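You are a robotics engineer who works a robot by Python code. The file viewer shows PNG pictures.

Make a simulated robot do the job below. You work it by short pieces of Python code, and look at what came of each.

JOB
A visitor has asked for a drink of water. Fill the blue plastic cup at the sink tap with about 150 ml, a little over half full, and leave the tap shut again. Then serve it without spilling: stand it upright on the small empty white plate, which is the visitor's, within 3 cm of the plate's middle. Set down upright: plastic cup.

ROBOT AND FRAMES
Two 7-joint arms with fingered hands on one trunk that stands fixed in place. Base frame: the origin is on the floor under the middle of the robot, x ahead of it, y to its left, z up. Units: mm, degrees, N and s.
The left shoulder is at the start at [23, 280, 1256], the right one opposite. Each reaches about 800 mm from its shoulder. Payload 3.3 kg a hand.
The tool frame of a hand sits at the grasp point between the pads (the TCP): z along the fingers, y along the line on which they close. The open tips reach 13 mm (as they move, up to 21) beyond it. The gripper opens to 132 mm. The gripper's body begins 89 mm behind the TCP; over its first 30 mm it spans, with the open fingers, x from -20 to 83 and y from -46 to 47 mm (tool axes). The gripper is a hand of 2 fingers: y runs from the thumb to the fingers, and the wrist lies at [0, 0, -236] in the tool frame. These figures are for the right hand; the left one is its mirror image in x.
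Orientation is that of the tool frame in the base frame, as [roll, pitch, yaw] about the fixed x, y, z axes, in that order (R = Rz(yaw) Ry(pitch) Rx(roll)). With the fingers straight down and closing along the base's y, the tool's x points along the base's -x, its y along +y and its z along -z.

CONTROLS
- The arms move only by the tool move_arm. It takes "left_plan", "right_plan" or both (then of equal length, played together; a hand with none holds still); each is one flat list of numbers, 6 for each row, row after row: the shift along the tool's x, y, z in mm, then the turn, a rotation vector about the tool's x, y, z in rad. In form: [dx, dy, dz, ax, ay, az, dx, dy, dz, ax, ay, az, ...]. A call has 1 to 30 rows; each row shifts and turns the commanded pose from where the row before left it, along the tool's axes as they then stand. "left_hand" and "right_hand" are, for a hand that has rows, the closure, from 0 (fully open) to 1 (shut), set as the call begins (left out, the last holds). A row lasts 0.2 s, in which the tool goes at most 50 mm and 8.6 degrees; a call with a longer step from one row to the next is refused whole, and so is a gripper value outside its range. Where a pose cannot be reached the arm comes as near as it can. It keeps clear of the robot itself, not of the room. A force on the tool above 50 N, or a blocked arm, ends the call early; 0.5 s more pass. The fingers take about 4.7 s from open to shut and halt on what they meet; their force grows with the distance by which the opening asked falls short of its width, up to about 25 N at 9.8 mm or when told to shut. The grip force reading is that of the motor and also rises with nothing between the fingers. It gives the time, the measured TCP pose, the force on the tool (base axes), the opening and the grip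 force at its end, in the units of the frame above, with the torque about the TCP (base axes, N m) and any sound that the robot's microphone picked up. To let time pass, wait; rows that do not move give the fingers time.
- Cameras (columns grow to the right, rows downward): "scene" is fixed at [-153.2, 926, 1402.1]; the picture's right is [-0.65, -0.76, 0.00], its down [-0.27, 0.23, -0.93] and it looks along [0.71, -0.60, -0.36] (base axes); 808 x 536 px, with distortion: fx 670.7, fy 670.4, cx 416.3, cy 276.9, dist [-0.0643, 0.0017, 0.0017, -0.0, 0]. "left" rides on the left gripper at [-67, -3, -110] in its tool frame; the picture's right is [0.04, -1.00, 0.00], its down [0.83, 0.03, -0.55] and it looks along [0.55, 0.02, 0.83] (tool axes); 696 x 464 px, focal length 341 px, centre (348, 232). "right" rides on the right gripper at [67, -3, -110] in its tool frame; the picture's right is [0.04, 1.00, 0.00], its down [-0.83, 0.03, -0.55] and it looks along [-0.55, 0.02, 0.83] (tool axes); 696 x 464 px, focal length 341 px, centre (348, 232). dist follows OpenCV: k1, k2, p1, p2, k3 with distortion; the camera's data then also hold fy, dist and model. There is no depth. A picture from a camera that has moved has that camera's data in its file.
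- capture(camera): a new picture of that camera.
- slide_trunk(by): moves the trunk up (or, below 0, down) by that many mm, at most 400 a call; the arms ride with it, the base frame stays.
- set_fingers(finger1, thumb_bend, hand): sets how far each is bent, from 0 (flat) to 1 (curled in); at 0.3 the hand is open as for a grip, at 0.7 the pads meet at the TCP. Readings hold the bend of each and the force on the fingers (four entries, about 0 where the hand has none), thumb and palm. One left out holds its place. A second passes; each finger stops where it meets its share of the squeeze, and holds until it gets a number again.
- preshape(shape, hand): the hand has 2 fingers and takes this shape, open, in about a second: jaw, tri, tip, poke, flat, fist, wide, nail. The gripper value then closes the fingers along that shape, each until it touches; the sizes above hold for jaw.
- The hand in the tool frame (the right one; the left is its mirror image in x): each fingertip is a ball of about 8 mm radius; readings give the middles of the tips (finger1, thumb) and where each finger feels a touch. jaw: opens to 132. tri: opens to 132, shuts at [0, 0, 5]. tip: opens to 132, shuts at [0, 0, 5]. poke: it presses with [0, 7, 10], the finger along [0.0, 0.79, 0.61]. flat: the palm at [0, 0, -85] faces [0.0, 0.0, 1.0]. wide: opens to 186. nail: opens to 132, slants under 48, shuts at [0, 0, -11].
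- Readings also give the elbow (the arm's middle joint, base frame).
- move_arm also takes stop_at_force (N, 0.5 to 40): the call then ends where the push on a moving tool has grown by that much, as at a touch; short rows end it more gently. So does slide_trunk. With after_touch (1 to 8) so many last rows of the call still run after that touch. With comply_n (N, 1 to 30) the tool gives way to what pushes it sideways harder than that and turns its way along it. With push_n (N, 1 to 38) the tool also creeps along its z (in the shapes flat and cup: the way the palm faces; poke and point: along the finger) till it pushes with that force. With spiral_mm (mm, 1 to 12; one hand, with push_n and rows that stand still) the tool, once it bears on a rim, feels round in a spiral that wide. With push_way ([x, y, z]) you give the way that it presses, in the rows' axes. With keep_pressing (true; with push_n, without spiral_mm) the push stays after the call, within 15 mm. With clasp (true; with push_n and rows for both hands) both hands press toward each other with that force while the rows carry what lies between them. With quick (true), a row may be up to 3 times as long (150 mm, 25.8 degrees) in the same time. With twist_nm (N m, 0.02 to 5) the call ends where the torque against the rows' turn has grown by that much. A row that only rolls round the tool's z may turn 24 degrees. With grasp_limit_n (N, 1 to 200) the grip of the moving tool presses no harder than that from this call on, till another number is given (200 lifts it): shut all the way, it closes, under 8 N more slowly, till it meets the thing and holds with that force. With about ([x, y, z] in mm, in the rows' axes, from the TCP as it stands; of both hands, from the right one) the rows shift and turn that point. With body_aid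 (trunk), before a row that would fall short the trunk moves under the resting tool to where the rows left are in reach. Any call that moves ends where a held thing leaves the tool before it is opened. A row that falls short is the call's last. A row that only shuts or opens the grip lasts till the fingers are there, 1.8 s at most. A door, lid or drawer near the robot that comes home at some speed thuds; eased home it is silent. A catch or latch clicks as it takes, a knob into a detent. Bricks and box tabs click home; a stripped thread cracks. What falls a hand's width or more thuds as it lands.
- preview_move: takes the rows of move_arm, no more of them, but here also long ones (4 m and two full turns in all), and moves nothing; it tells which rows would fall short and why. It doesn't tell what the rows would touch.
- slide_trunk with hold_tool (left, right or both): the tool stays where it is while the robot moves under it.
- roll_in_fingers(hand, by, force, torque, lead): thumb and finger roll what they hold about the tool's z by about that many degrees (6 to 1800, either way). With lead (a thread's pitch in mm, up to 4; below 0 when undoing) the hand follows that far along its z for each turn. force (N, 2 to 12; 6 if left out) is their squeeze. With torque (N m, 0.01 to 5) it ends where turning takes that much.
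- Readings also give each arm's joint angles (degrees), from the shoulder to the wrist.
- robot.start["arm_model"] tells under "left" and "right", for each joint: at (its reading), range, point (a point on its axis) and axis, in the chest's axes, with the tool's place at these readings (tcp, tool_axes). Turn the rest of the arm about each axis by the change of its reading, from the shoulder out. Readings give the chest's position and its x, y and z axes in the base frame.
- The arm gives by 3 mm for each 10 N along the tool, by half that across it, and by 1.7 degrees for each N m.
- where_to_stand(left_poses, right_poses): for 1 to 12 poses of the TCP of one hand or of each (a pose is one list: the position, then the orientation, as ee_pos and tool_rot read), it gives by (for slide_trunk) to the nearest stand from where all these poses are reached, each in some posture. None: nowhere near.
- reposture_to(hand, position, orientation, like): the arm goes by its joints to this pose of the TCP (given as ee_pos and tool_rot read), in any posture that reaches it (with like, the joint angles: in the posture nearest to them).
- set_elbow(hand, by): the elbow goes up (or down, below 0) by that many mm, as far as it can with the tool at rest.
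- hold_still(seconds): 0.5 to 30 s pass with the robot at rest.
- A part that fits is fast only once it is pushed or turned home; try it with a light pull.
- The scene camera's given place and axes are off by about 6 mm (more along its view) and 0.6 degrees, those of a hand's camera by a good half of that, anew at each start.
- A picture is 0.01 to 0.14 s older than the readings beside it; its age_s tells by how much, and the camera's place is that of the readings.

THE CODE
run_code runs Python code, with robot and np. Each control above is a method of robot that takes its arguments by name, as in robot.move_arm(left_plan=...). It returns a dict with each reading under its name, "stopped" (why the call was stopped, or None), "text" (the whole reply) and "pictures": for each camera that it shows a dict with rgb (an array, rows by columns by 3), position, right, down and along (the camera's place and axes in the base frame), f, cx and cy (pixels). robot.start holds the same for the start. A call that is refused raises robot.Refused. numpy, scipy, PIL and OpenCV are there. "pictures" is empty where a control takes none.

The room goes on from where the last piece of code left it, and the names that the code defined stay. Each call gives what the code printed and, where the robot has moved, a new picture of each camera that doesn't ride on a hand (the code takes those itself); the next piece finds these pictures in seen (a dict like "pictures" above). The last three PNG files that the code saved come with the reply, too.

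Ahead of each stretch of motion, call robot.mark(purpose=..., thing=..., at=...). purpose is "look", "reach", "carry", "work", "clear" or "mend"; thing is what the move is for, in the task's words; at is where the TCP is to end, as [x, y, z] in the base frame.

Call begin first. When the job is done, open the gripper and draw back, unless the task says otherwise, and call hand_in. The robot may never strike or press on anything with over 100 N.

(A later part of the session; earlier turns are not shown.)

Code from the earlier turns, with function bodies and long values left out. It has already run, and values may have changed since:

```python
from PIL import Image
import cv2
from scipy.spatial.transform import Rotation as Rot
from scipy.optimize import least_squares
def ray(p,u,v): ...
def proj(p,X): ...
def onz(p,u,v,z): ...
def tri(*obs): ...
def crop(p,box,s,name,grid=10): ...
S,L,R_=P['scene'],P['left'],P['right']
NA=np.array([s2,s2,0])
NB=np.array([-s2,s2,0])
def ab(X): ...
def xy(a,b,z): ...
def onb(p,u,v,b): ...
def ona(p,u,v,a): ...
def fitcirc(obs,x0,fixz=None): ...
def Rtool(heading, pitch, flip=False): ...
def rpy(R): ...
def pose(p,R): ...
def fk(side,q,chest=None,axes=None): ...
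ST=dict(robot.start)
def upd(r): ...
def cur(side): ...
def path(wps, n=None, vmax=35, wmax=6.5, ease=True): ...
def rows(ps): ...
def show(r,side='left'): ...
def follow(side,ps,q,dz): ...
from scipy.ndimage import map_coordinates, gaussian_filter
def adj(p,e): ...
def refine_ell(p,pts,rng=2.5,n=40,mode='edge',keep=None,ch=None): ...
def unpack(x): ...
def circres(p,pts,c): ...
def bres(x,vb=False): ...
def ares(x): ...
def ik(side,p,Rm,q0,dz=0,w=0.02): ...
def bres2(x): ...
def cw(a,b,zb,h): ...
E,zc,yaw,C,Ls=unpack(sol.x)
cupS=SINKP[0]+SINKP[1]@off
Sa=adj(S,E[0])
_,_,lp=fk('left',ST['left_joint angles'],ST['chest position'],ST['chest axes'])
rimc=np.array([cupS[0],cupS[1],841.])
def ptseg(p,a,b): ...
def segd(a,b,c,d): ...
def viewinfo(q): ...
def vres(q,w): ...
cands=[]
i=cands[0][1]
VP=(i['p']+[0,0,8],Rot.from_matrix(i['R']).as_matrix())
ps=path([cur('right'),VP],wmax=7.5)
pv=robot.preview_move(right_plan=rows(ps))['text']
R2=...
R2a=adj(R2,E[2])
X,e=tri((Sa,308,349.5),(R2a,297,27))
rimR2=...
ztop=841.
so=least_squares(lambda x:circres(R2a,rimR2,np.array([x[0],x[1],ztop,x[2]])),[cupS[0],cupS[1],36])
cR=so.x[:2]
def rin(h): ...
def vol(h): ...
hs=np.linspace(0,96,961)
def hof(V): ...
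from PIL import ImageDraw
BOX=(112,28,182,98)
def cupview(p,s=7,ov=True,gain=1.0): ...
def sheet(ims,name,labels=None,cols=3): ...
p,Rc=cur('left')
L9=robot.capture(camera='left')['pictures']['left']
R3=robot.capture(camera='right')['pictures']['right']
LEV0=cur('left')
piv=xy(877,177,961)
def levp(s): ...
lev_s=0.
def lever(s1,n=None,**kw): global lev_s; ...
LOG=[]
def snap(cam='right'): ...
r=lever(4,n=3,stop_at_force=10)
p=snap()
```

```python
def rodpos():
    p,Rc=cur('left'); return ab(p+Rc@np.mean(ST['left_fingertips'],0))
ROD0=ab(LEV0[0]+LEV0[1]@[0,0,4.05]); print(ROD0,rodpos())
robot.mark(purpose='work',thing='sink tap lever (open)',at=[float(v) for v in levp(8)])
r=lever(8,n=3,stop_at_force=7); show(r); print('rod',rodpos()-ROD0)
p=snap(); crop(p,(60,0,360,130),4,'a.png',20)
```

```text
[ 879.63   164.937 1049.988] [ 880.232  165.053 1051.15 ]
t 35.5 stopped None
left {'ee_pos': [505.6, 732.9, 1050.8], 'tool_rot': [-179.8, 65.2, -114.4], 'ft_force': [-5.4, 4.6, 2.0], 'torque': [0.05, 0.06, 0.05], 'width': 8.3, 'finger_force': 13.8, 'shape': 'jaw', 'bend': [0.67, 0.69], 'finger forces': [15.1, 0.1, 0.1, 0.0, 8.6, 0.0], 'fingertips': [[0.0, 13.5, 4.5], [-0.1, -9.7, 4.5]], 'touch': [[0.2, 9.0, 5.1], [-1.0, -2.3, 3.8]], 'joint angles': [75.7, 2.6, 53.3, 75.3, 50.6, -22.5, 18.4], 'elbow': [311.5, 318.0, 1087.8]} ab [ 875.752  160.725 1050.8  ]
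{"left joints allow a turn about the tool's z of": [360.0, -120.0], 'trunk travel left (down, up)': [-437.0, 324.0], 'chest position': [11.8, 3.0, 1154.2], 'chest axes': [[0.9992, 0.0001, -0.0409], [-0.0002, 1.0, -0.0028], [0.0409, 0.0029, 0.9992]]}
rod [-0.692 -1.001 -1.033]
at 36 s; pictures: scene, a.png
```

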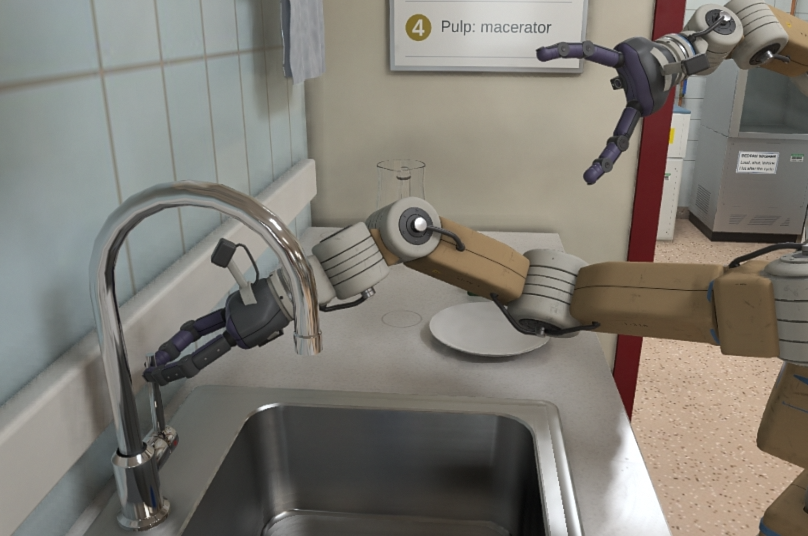

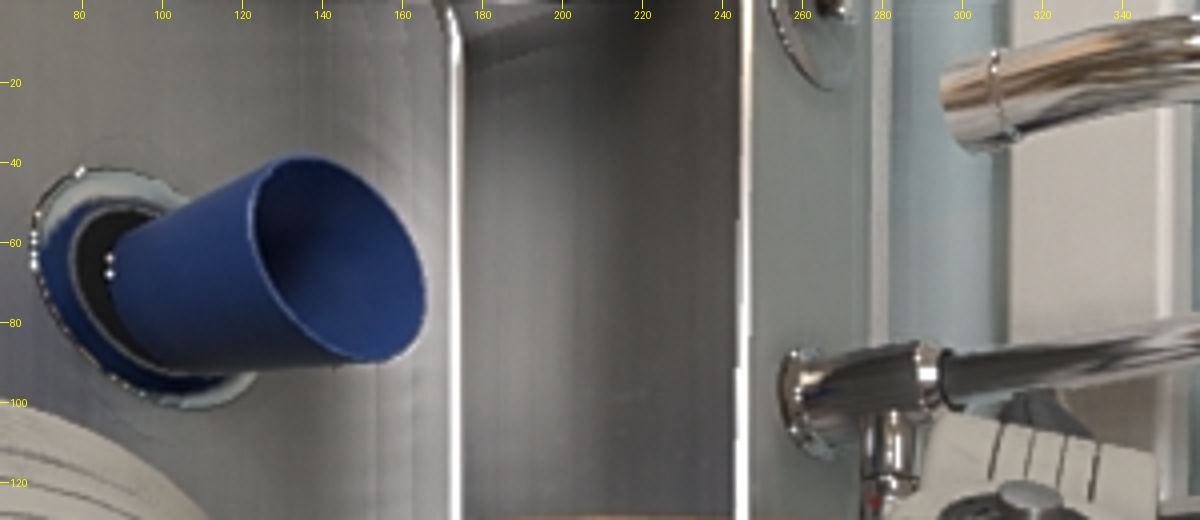

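```python
L10=snap('left'); S10=snap('scene')
a=crop(L9,(260,165,400,335),5,'t.png',20); b=crop(L10,(260,165,400,335),5,'t.png',20); sheet([a,b],'a.png')
a=crop(S,(130,340,190,460),8,'t.png',10); b=crop(S10,(130,340,190,460),8,'t.png',10); sheet([a,b],'b.png')
import os; os.remove('t.png')
def shift(p,q,box):
    A=cv2.cvtColor(p['rgb'],cv2.COLOR_RGB2GRAY).astype(np.float32);B=cv2.cvtColor(q['rgb'],cv2.COLOR_RGB2GRAY).astype(np.float32)
    m=25; T=cv2.resize(A[box[1]:box[3],box[0]:box[2]],None,fx=8,fy=8,interpolation=cv2.INTER_CUBIC); I=cv2.resize(B[box[1]-m:box[3]+m,box[0]-m:box[2]+m],None,fx=8,fy=8,interpolation=cv2.INTER_CUBIC)
    _,c,_,l=cv2.minMaxLoc(cv2.matchTemplate(I,T,cv2.TM_CCOEFF_NORMED)); return np.array(l)/8-m,round(c,3)
for nm,bx in dict(top=(336,172,370,193),hubend=(345,270,375,325),seam=(305,258,338,312),base=(245,300,310,332),pipe=(130,40,215,80)).items(): print(nm,shift(L9,L10,bx))
print('scene lever',shift(S,S10,(145,395,170,425)),shift(S,S10,(143,348,157,357)))
```

```text
top (array([-7.75 , -0.625]), 0.915)
hubend (array([-4.375, -0.375]), 0.965)
seam (array([-4.375, -0.625]), 0.972)
base (array([-3.25 , -0.625]), 0.941)
pipe (array([-6.75, -1.  ]), 0.994)
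scene lever (array([ 0.625, -2.125]), 0.695) (array([ 14.   , -24.375]), 0.791)
at 36 s; pictures: a.png, b.png
```

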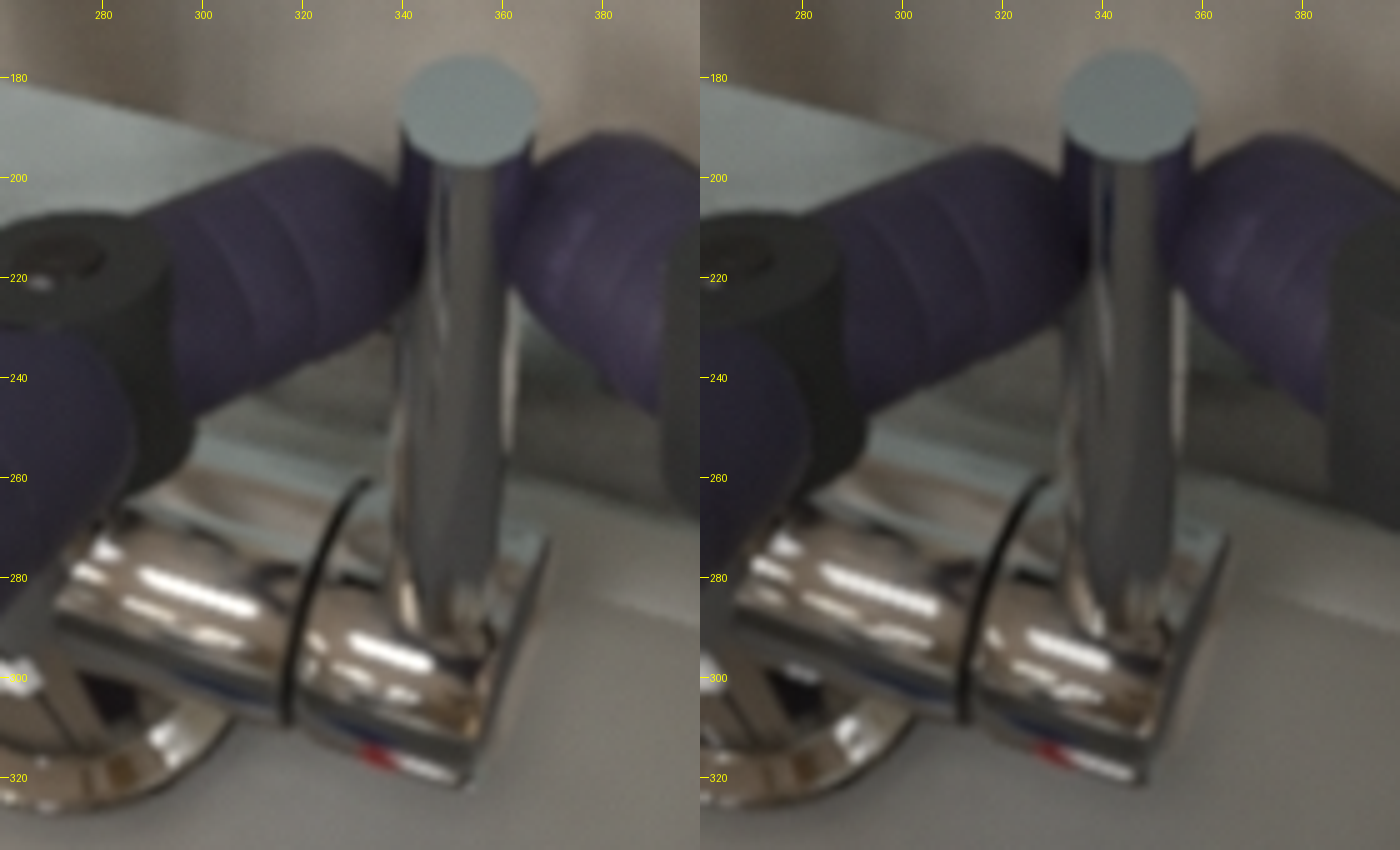

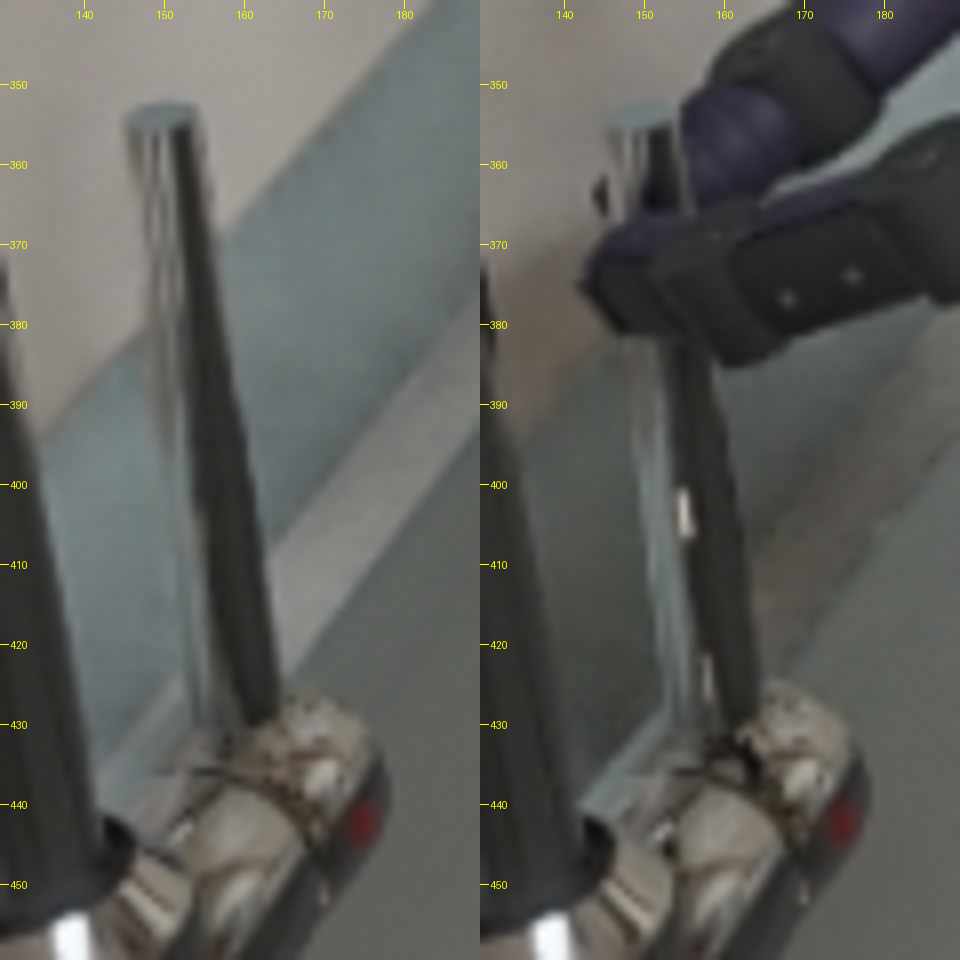

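```python
cmd=levp(8)
def levp(s):
    v=LEV0[0]-piv; return piv+Rot.from_rotvec(-NB*s/92.).apply(v)
print(ab(levp(6)))
robot.mark(purpose='work',thing='sink tap lever (open)',at=[float(v) for v in levp(6)])
ps=[(cmd,LEV0[1]),((cmd+levp(1))/2,LEV0[1]),(levp(1.5),LEV0[1]),(levp(3.7),LEV0[1]),(levp(6),LEV0[1])]
r=upd(robot.move_arm(left_plan=rows(ps),stop_at_force=13)); lev_s=6; show(r); print('rod',rodpos()-ROD0,'F',ab(r['left_ft_force']))
p=snap(); crop(p,(60,0,360,130),4,'a.png',20)
```

```text
[ 870.267  163.695 1051.453]
t 36.7 stopped None
left {'ee_pos': [500.4, 731.6, 1052.0], 'tool_rot': [-179.6, 65.0, -114.7], 'ft_force': [2.4, 1.1, -0.6], 'torque': [0.05, -0.07, 0.0], 'width': 8.8, 'finger_force': 13.7, 'shape': 'jaw', 'bend': [0.68, 0.68], 'finger forces': [10.8, 0.0, 0.1, 0.0, 12.1, 0.0], 'fingertips': [[-0.3, 10.4, 4.1], [0.1, -11.3, 4.2]], 'touch': [[0.3, 6.2, 4.6], [-0.9, -4.7, 4.6]], 'joint angles': [75.2, 2.0, 53.1, 78.2, 51.5, -24.5, 16.7], 'elbow': [311.9, 313.0, 1086.2]} ab [ 871.156  163.483 1052.   ]
{"left joints allow a turn about the tool's z of": [360.0, -120.0], 'trunk travel left (down, up)': [-437.0, 324.0], 'chest position': [13.0, 2.7, 1153.9], 'chest axes': [[0.9991, -0.0003, -0.0422], [0.0002, 1.0, -0.0027], [0.0422, 0.0027, 0.9991]]}
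rod [-4.744 -0.584  0.35 ] F [ 2.475 -0.919 -0.6  ]
at 37 s; pictures: scene, a.png
```

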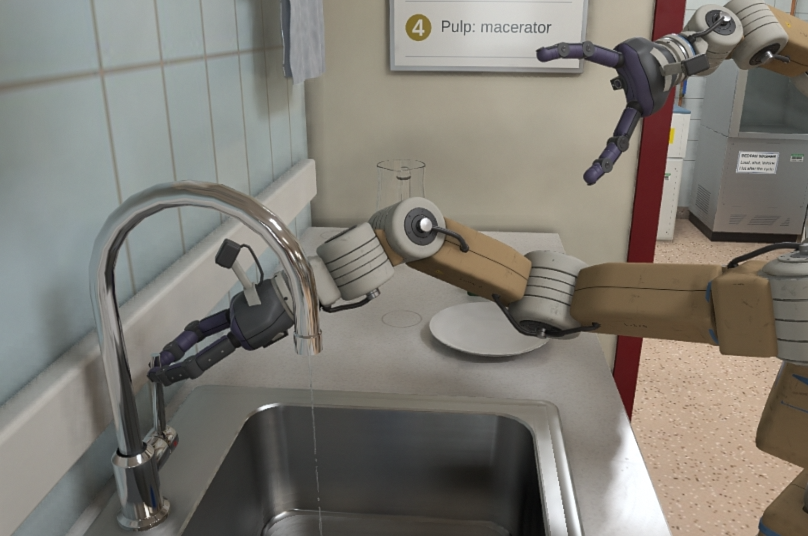

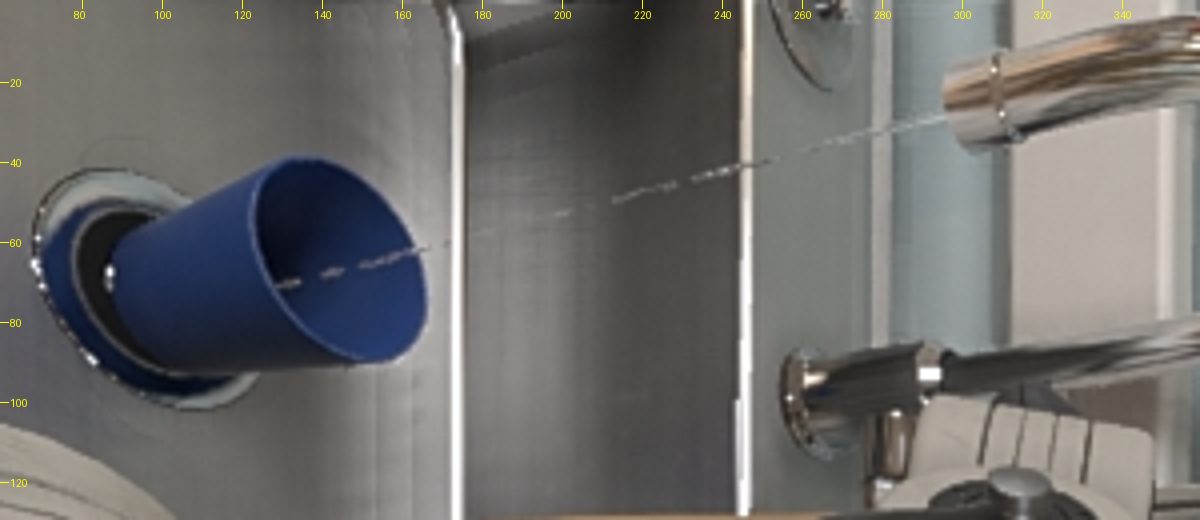

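```python
def wait(sec):
    r=upd(robot.hold_still(seconds=sec)); p=snap(); p['t']=r['time_s']
    print(r['time_s'],{k:v for k,v in r.items() if 'sound' in k or 'hear' in k or 'micro' in k},rodpos()-ROD0); return p
p=wait(2.0); print(ST['text'][-300:])
sheet([cupview(R3,ov=False),cupview(p,ov=False),cupview(p)],'a.png')
```

```text
42.5 {} [-4.603 -0.584  0.549]
8, 4.6], [0.0, -73.6, 4.8]]
right_joint angles: [138.6, -13.8, -89.3, 69.4, -22.0, 13.9, 148.5]
right_elbow: [219.6, -182.8, 1354.4]
trunk travel left (down, up): [-437.0, 324.0]
chest position: [12.7, 2.7, 1153.9]
chest axes: [[0.9991, -0.0001, -0.042], [0.0, 1.0, -0.0027], [0.042, 0.0027, 0.9991]]
at 43 s; pictures: scene, a.png
```

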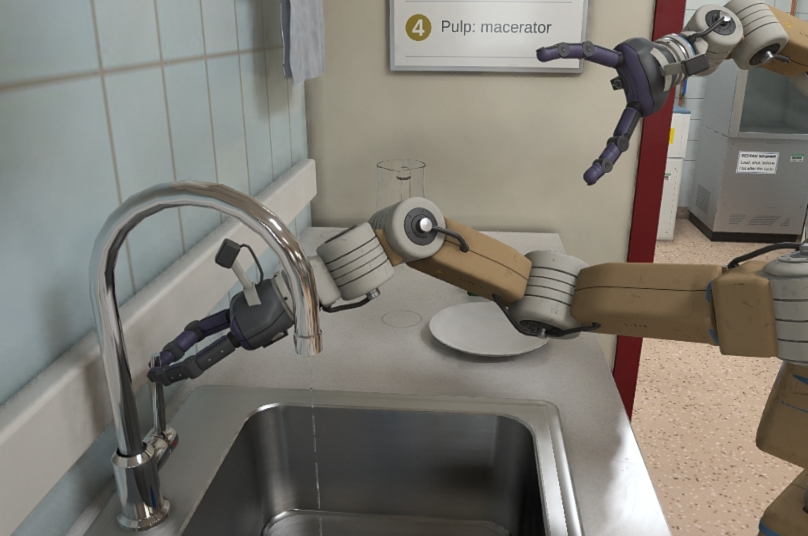

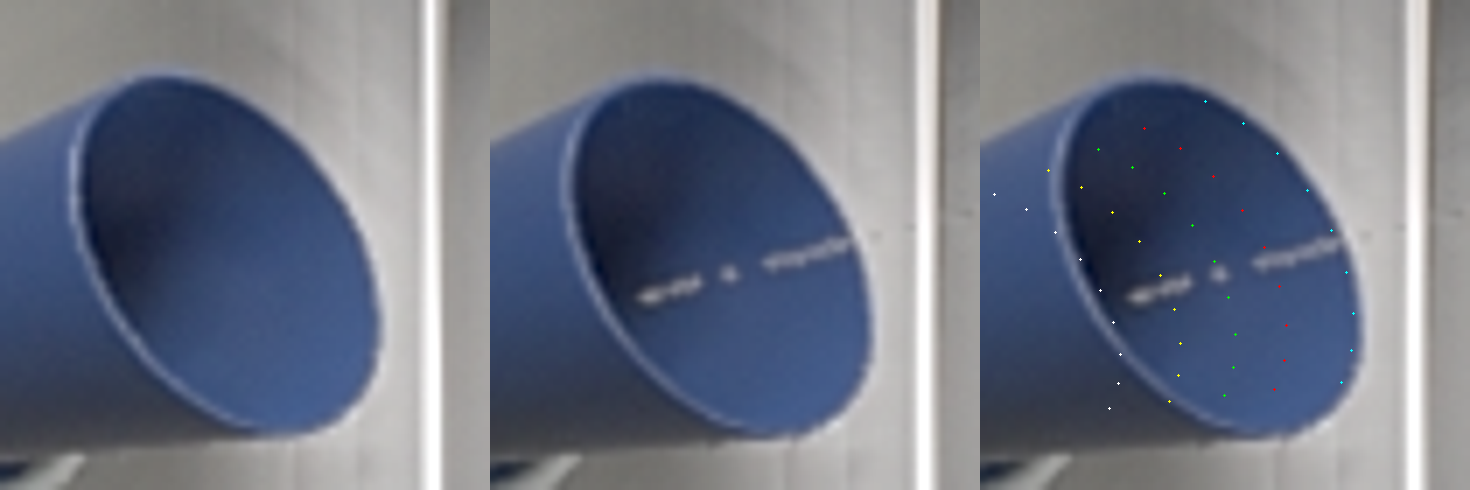

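```python
def aligned(p,ref=R3):
    d=proj(p,rimc)[0]-proj(ref,rimc)[0]
    return cv2.warpAffine(p['rgb'].astype(np.float32),np.float32([[1,0,-d[0]],[0,1,-d[1]]]),(696,464),flags=cv2.INTER_CUBIC)
REF=np.mean([aligned(q) for q in [R2,R3]+LOG[:2]],0)
def diffview(p,s=7,g=10):
    a=aligned(p); k=np.mean(a[10:35,100:165])/np.mean(REF[10:35,100:165])
    q=dict(R3); q['rgb']=(np.clip((a-k*REF)*g+100,0,255)).astype(np.uint8); return cupview(q,s)
p=wait(2.0)
sheet([cupview(p,ov=False),cupview(p),diffview(p)],'a.png')
```

```text
48.3 {} [-4.672 -0.662  0.55 ]
at 49 s; pictures: scene, a.png
```

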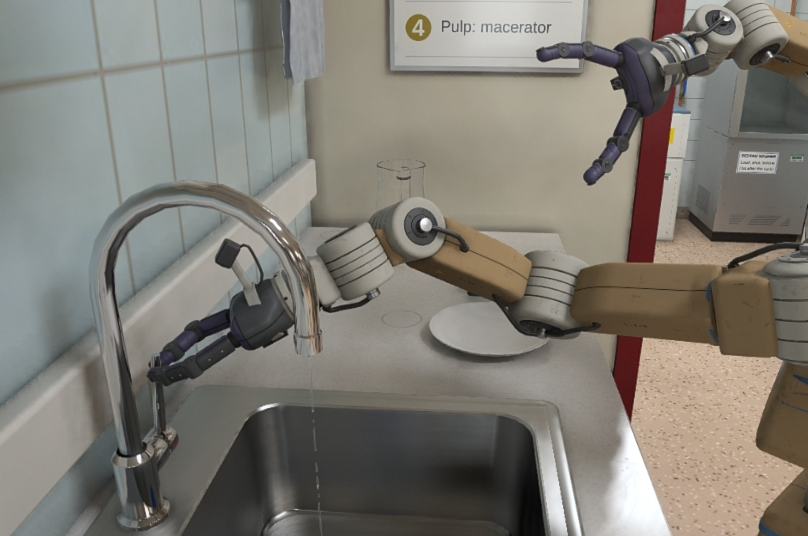

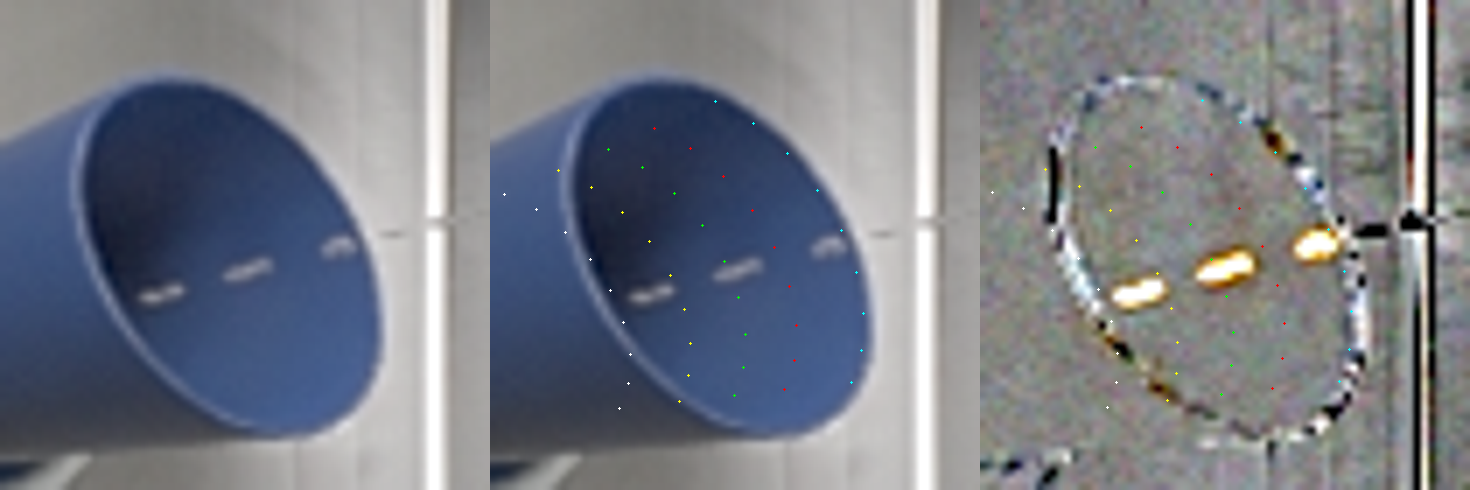

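```python
robot.mark(purpose='work',thing='sink tap lever (open)',at=[float(v) for v in levp(9)])
r=lever(9,n=2,stop_at_force=10); print(r['time_s'],r['stopped'],rodpos()-ROD0,ab(r['left_ft_force']))
p=wait(1.0)
sheet([cupview(p,ov=False),cupview(p),diffview(p)],'a.png'); crop(p,(60,0,360,130),4,'b.png',20)
print({k:v for k,v in r.items() if not k.startswith(('left','right','chest','trunk','text','pict'))})
```

```text
50.0 None [-7.284 -0.879  0.056] [4.172 0.919 0.1  ]
51.3 {} [-7.425 -0.879  0.056]
{'stopped': None, 'time_s': 50.0}
at 52 s; pictures: scene, a.png, b.png
```

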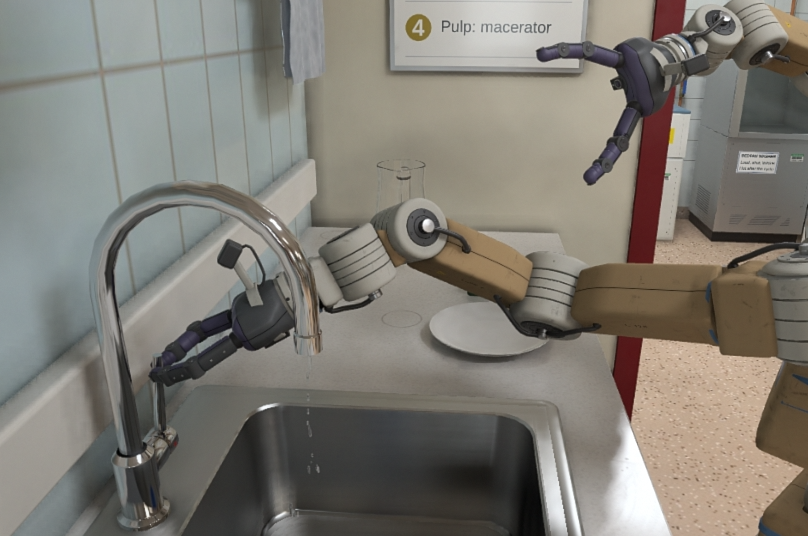

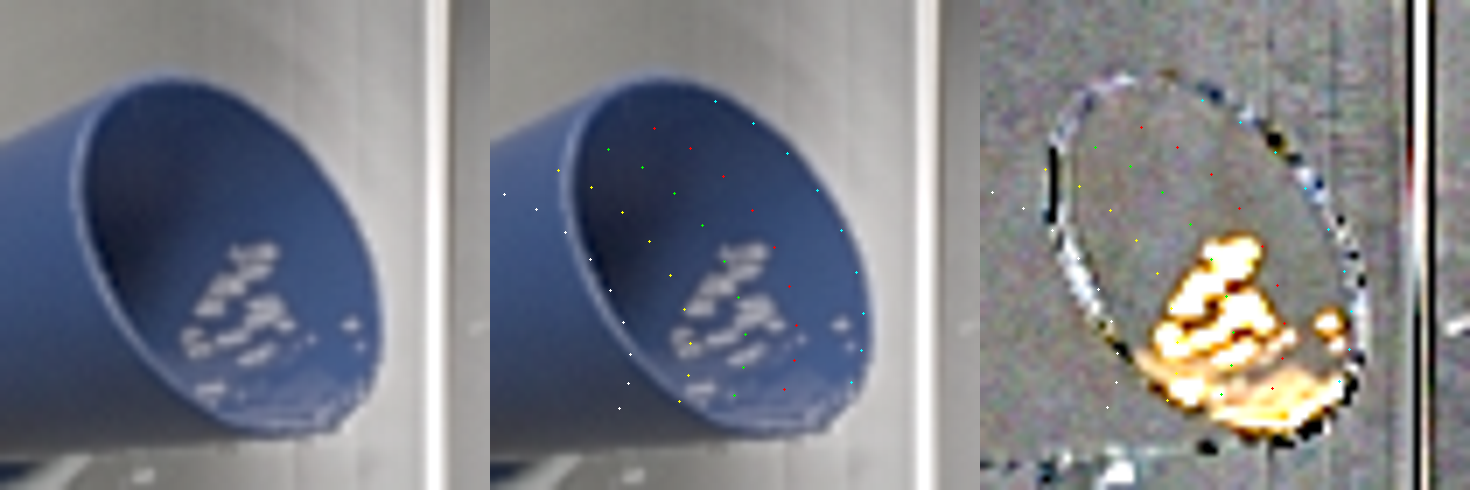

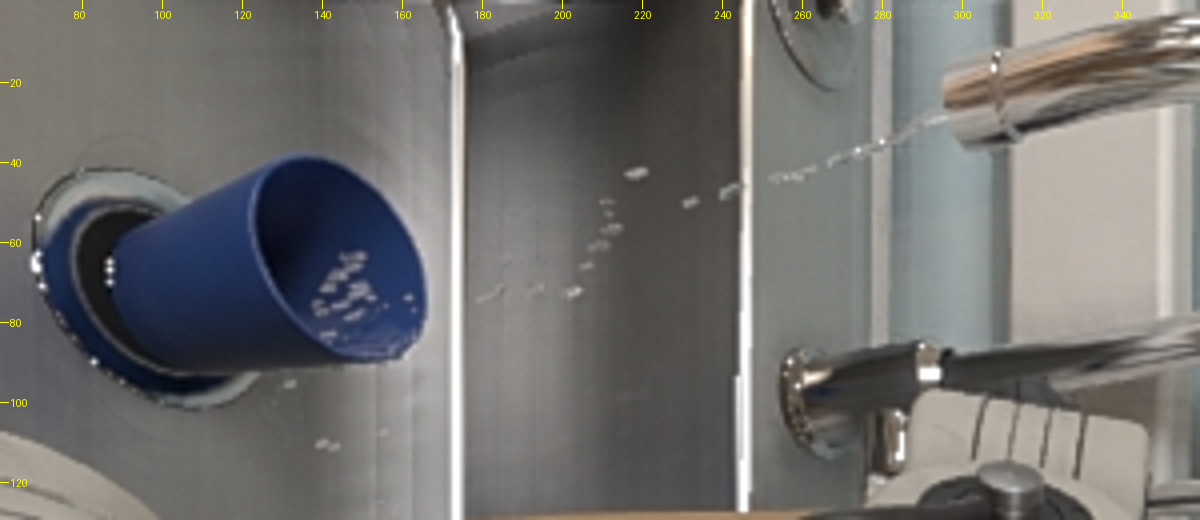

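```python
p1=snap(); s1=snap('scene'); p=wait(0.5)
a=crop(p1,(60,0,360,130),4,'a.png',20); b=crop(p,(60,0,360,130),4,'a.png',20); sheet([a,b],'a.png',cols=1)
sheet([cupview(p,ov=False),cupview(p),diffview(p)],'b.png'); crop(s1,(250,320,380,536),4,'c.png',20)
```

```text
56.4 {} [-7.637 -0.808 -0.044]
at 57 s; pictures: scene, a.png, b.png, c.png
```

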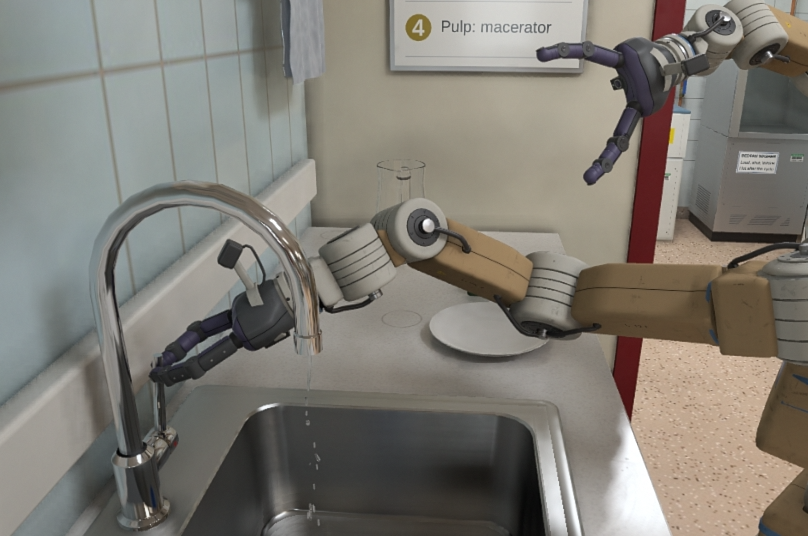

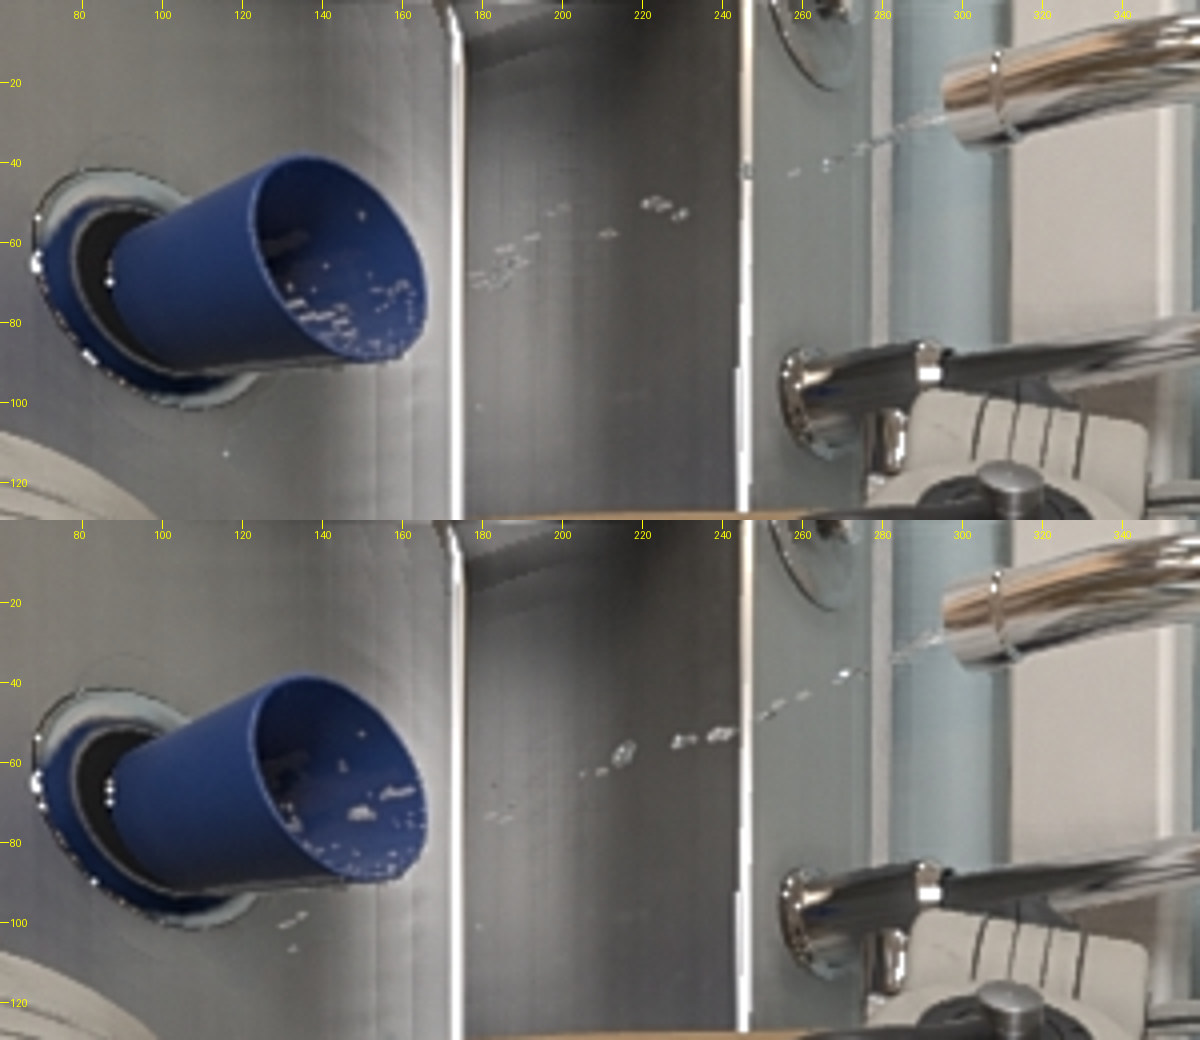

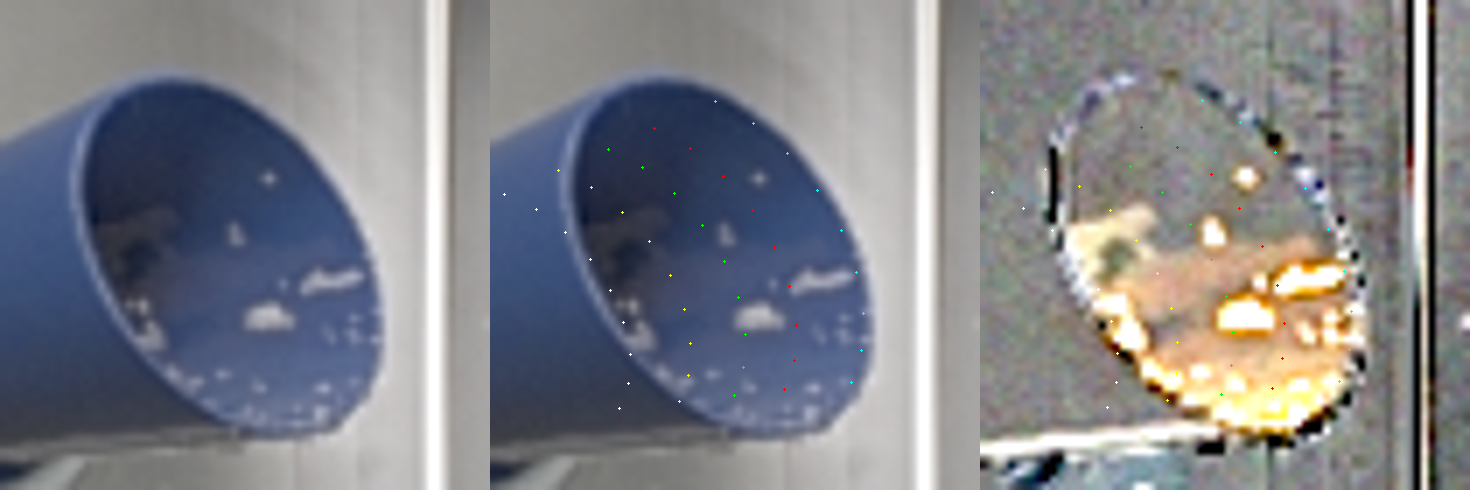

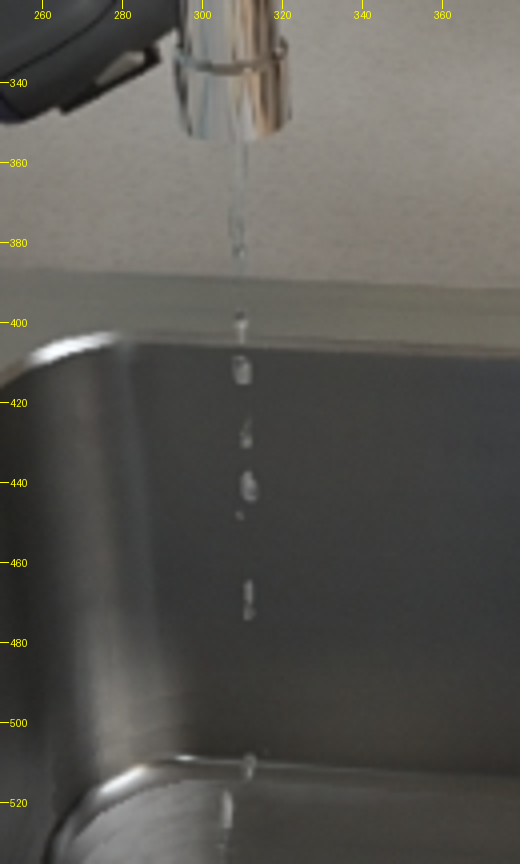

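```python
robot.mark(purpose='work',thing='sink tap lever (turn down)',at=[float(v) for v in levp(3.6)])
r=lever(3.6,n=2); print(r['time_s'],r['stopped'],rodpos()-ROD0,ab(r['left_ft_force']))
p=wait(0.7)
crop(p,(60,0,360,130),4,'a.png',20)
sheet([cupview(p,ov=False),cupview(p),diffview(p)],'b.png')
```

```text
58.3 None [-5.027 -1.291  0.25 ] [-2.333 -0.212  0.   ]
59.3 {} [-4.815 -1.221  0.25 ]
at 60 s; pictures: scene, a.png, b.png
```

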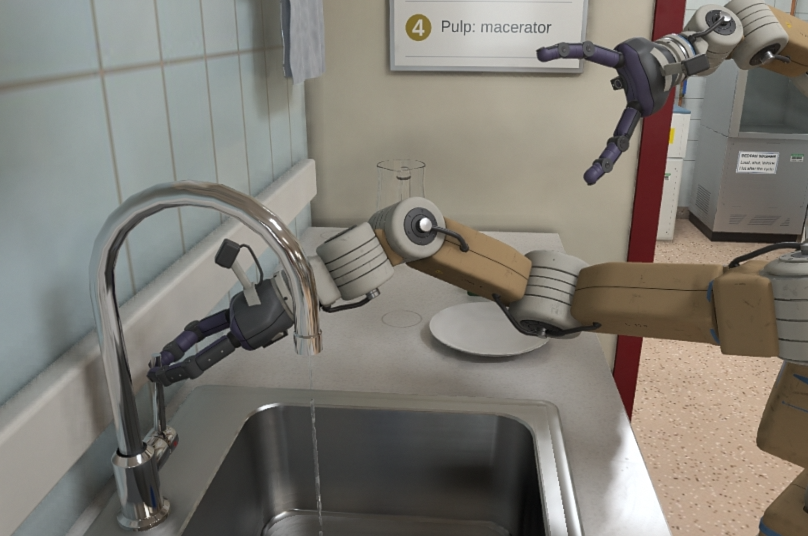

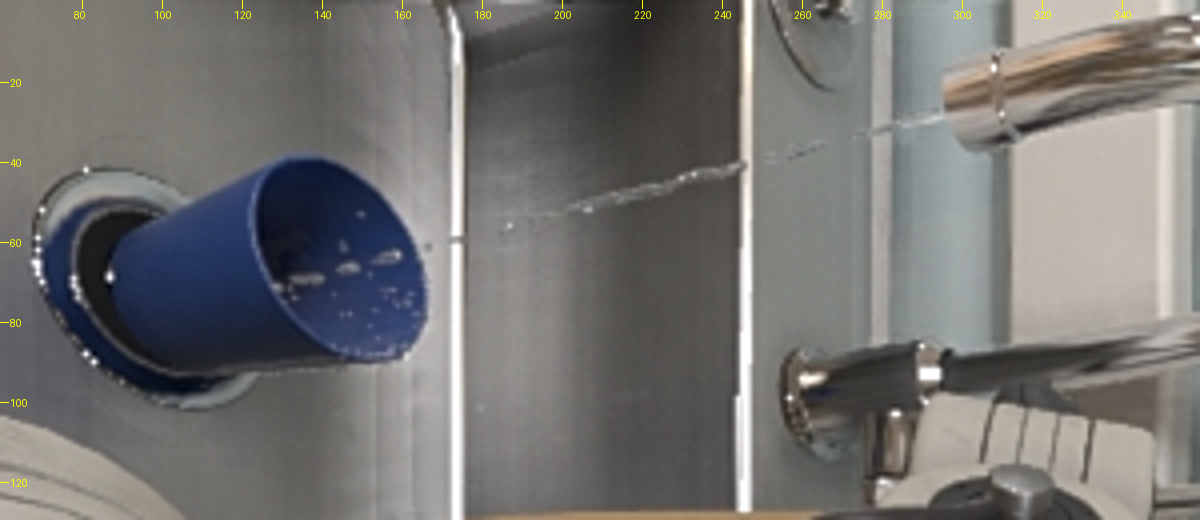

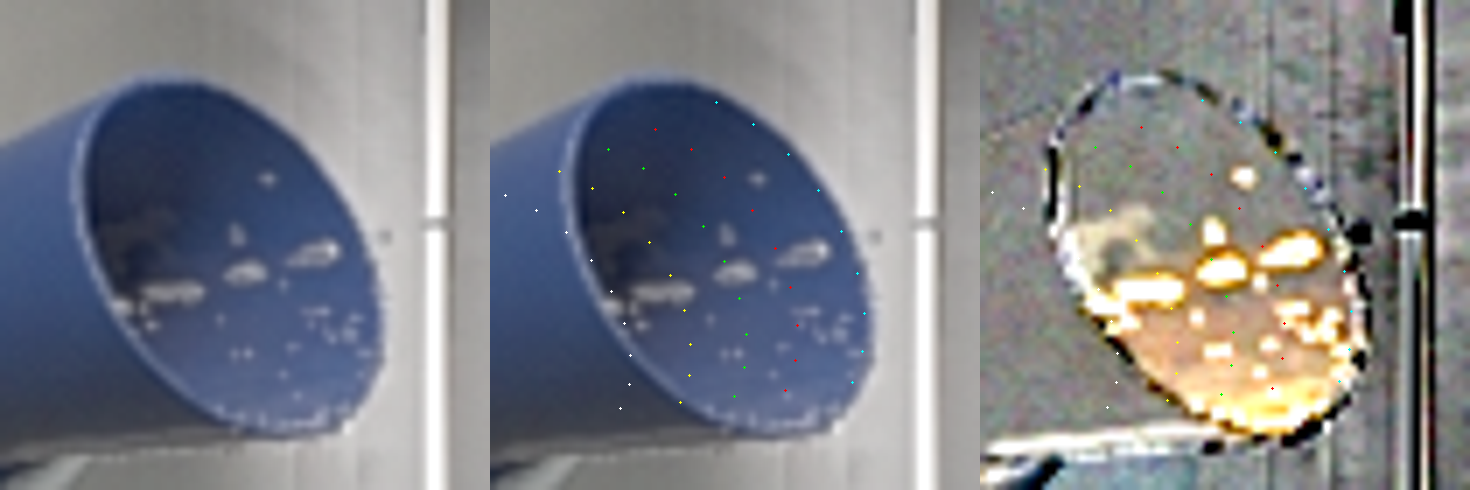

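```python
fr=[wait(2.0) for k in range(3)]
sheet([cupview(p,ov=False) for p in fr]+[diffview(p,g=6) for p in fr],'a.png',[p['t'] for p in fr]*2)
```

```text
65.2 {} [-4.462 -1.291  0.349]
67.9 {} [-4.32  -1.291  0.449]
70.6 {} [-4.815 -0.796  0.049]
at 71 s; pictures: scene, a.png
```

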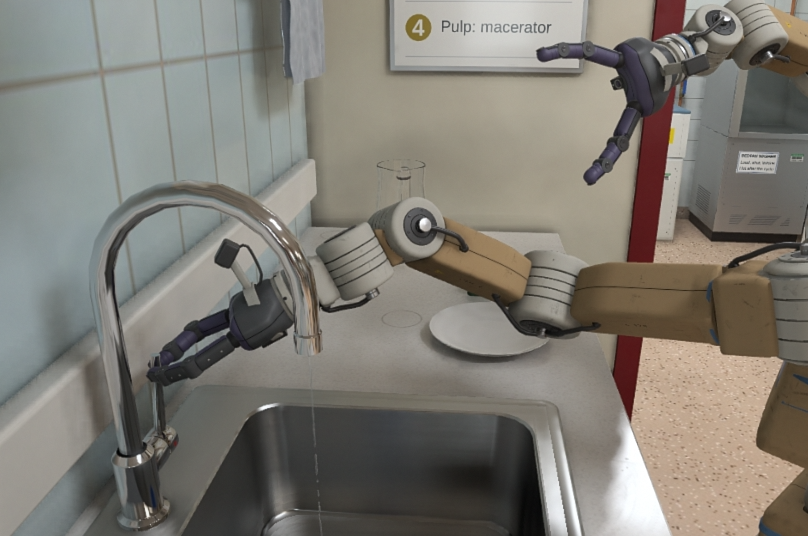

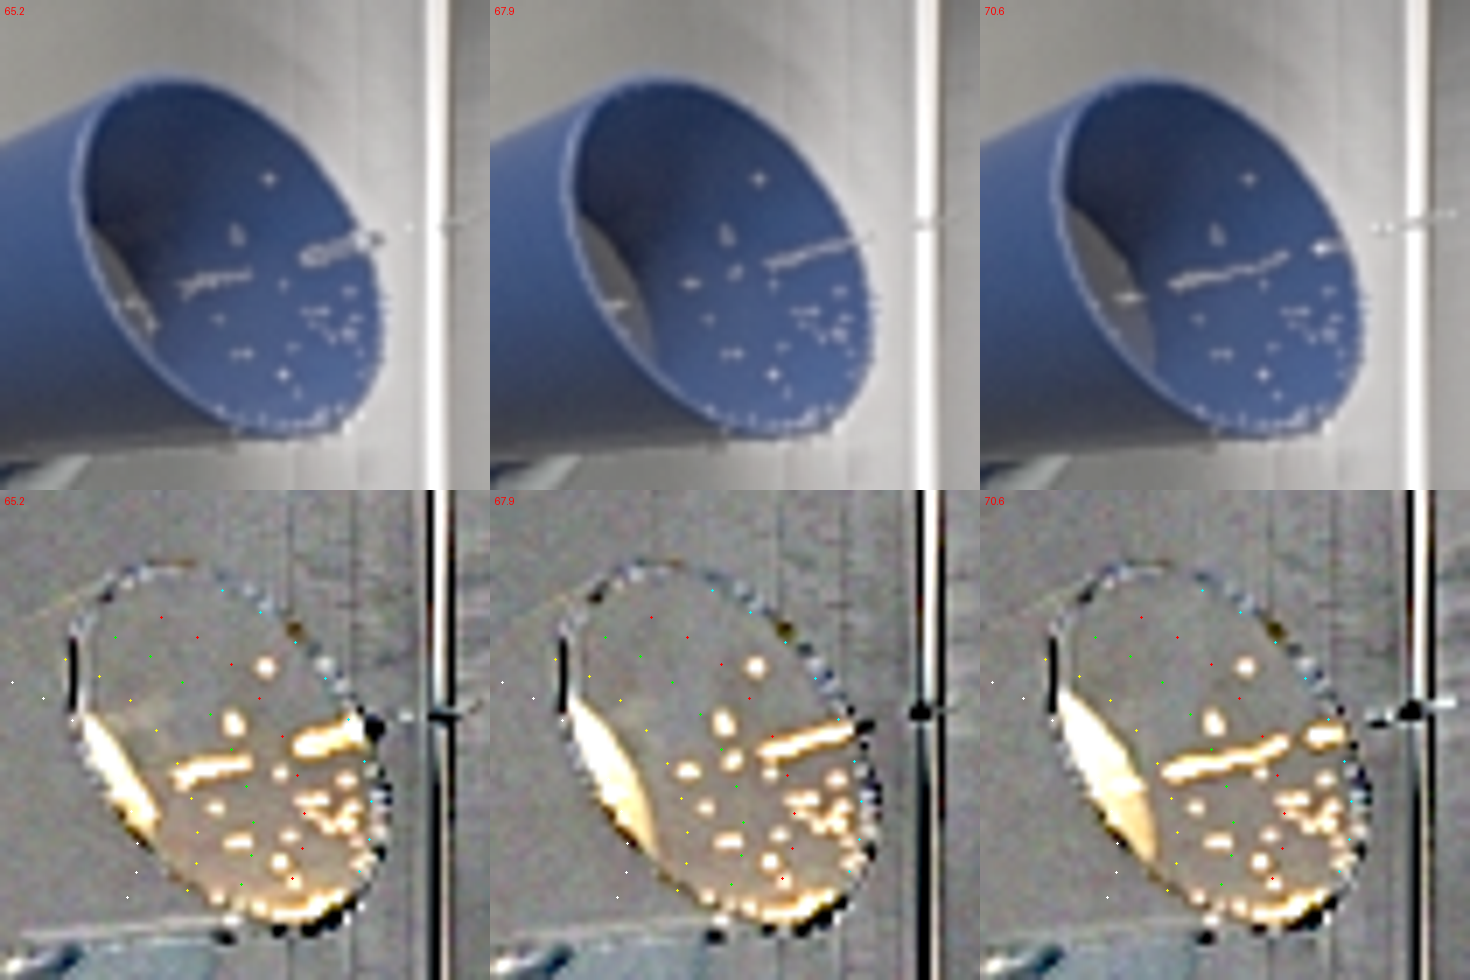

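```python
def level(p):
    pa=adj(p,E[2]); im=gaussian_filter(p['rgb'][...,0].astype(float)-.3*p['rgb'][...,2],.5); t=np.radians(np.arange(55,116,4)); best=[]
    H=np.arange(26,84,.25)
    def smp(h):
        uv=proj(pa,np.c_[cR[0]+rin(h)*np.cos(t),cR[1]+rin(h)*np.sin(t),0*t+ztop-96+h]); return map_coordinates(im,[uv[:,1],uv[:,0]],order=1)
    sc=np.array([np.median(smp(h-2)-smp(h+2)) for h in H]); k=np.argmax(gaussian_filter(sc,2))
    return round(float(vol(H[k])),1),round(float(sc[k]),1)
TV=[(p['t'],)+level(p) for p in fr]; print(TV)
fr2=[]
for k in range(5):
    p=wait(2.0); fr2.append(p); TV.append((p['t'],)+level(p)); print(TV[-1])
    if TV[-1][1]>118: break
sheet([cupview(p) for p in fr2],'a.png',[(p['t'],level(p)) for p in fr2])
```

```text
[(65.2, 63.8, 21.4), (67.9, 70.7, 19.9), (70.6, 78.4, 23.3)]
76.5 {} [-4.674 -0.796 -0.051]
(76.5, 84.9, 20.0)
79.2 {} [-4.626 -0.531  0.134]
(79.2, 84.9, 19.9)
82.1 {} [-4.555 -0.46   0.134]
(82.1, 84.9, 22.9)
84.8 {} [-4.485 -0.531  0.134]
(84.8, 83.6, 20.7)
87.6 {} [-4.687 -0.729 -0.307]
(87.6, 84.2, 20.1)
at 88 s; pictures: scene, a.png
```

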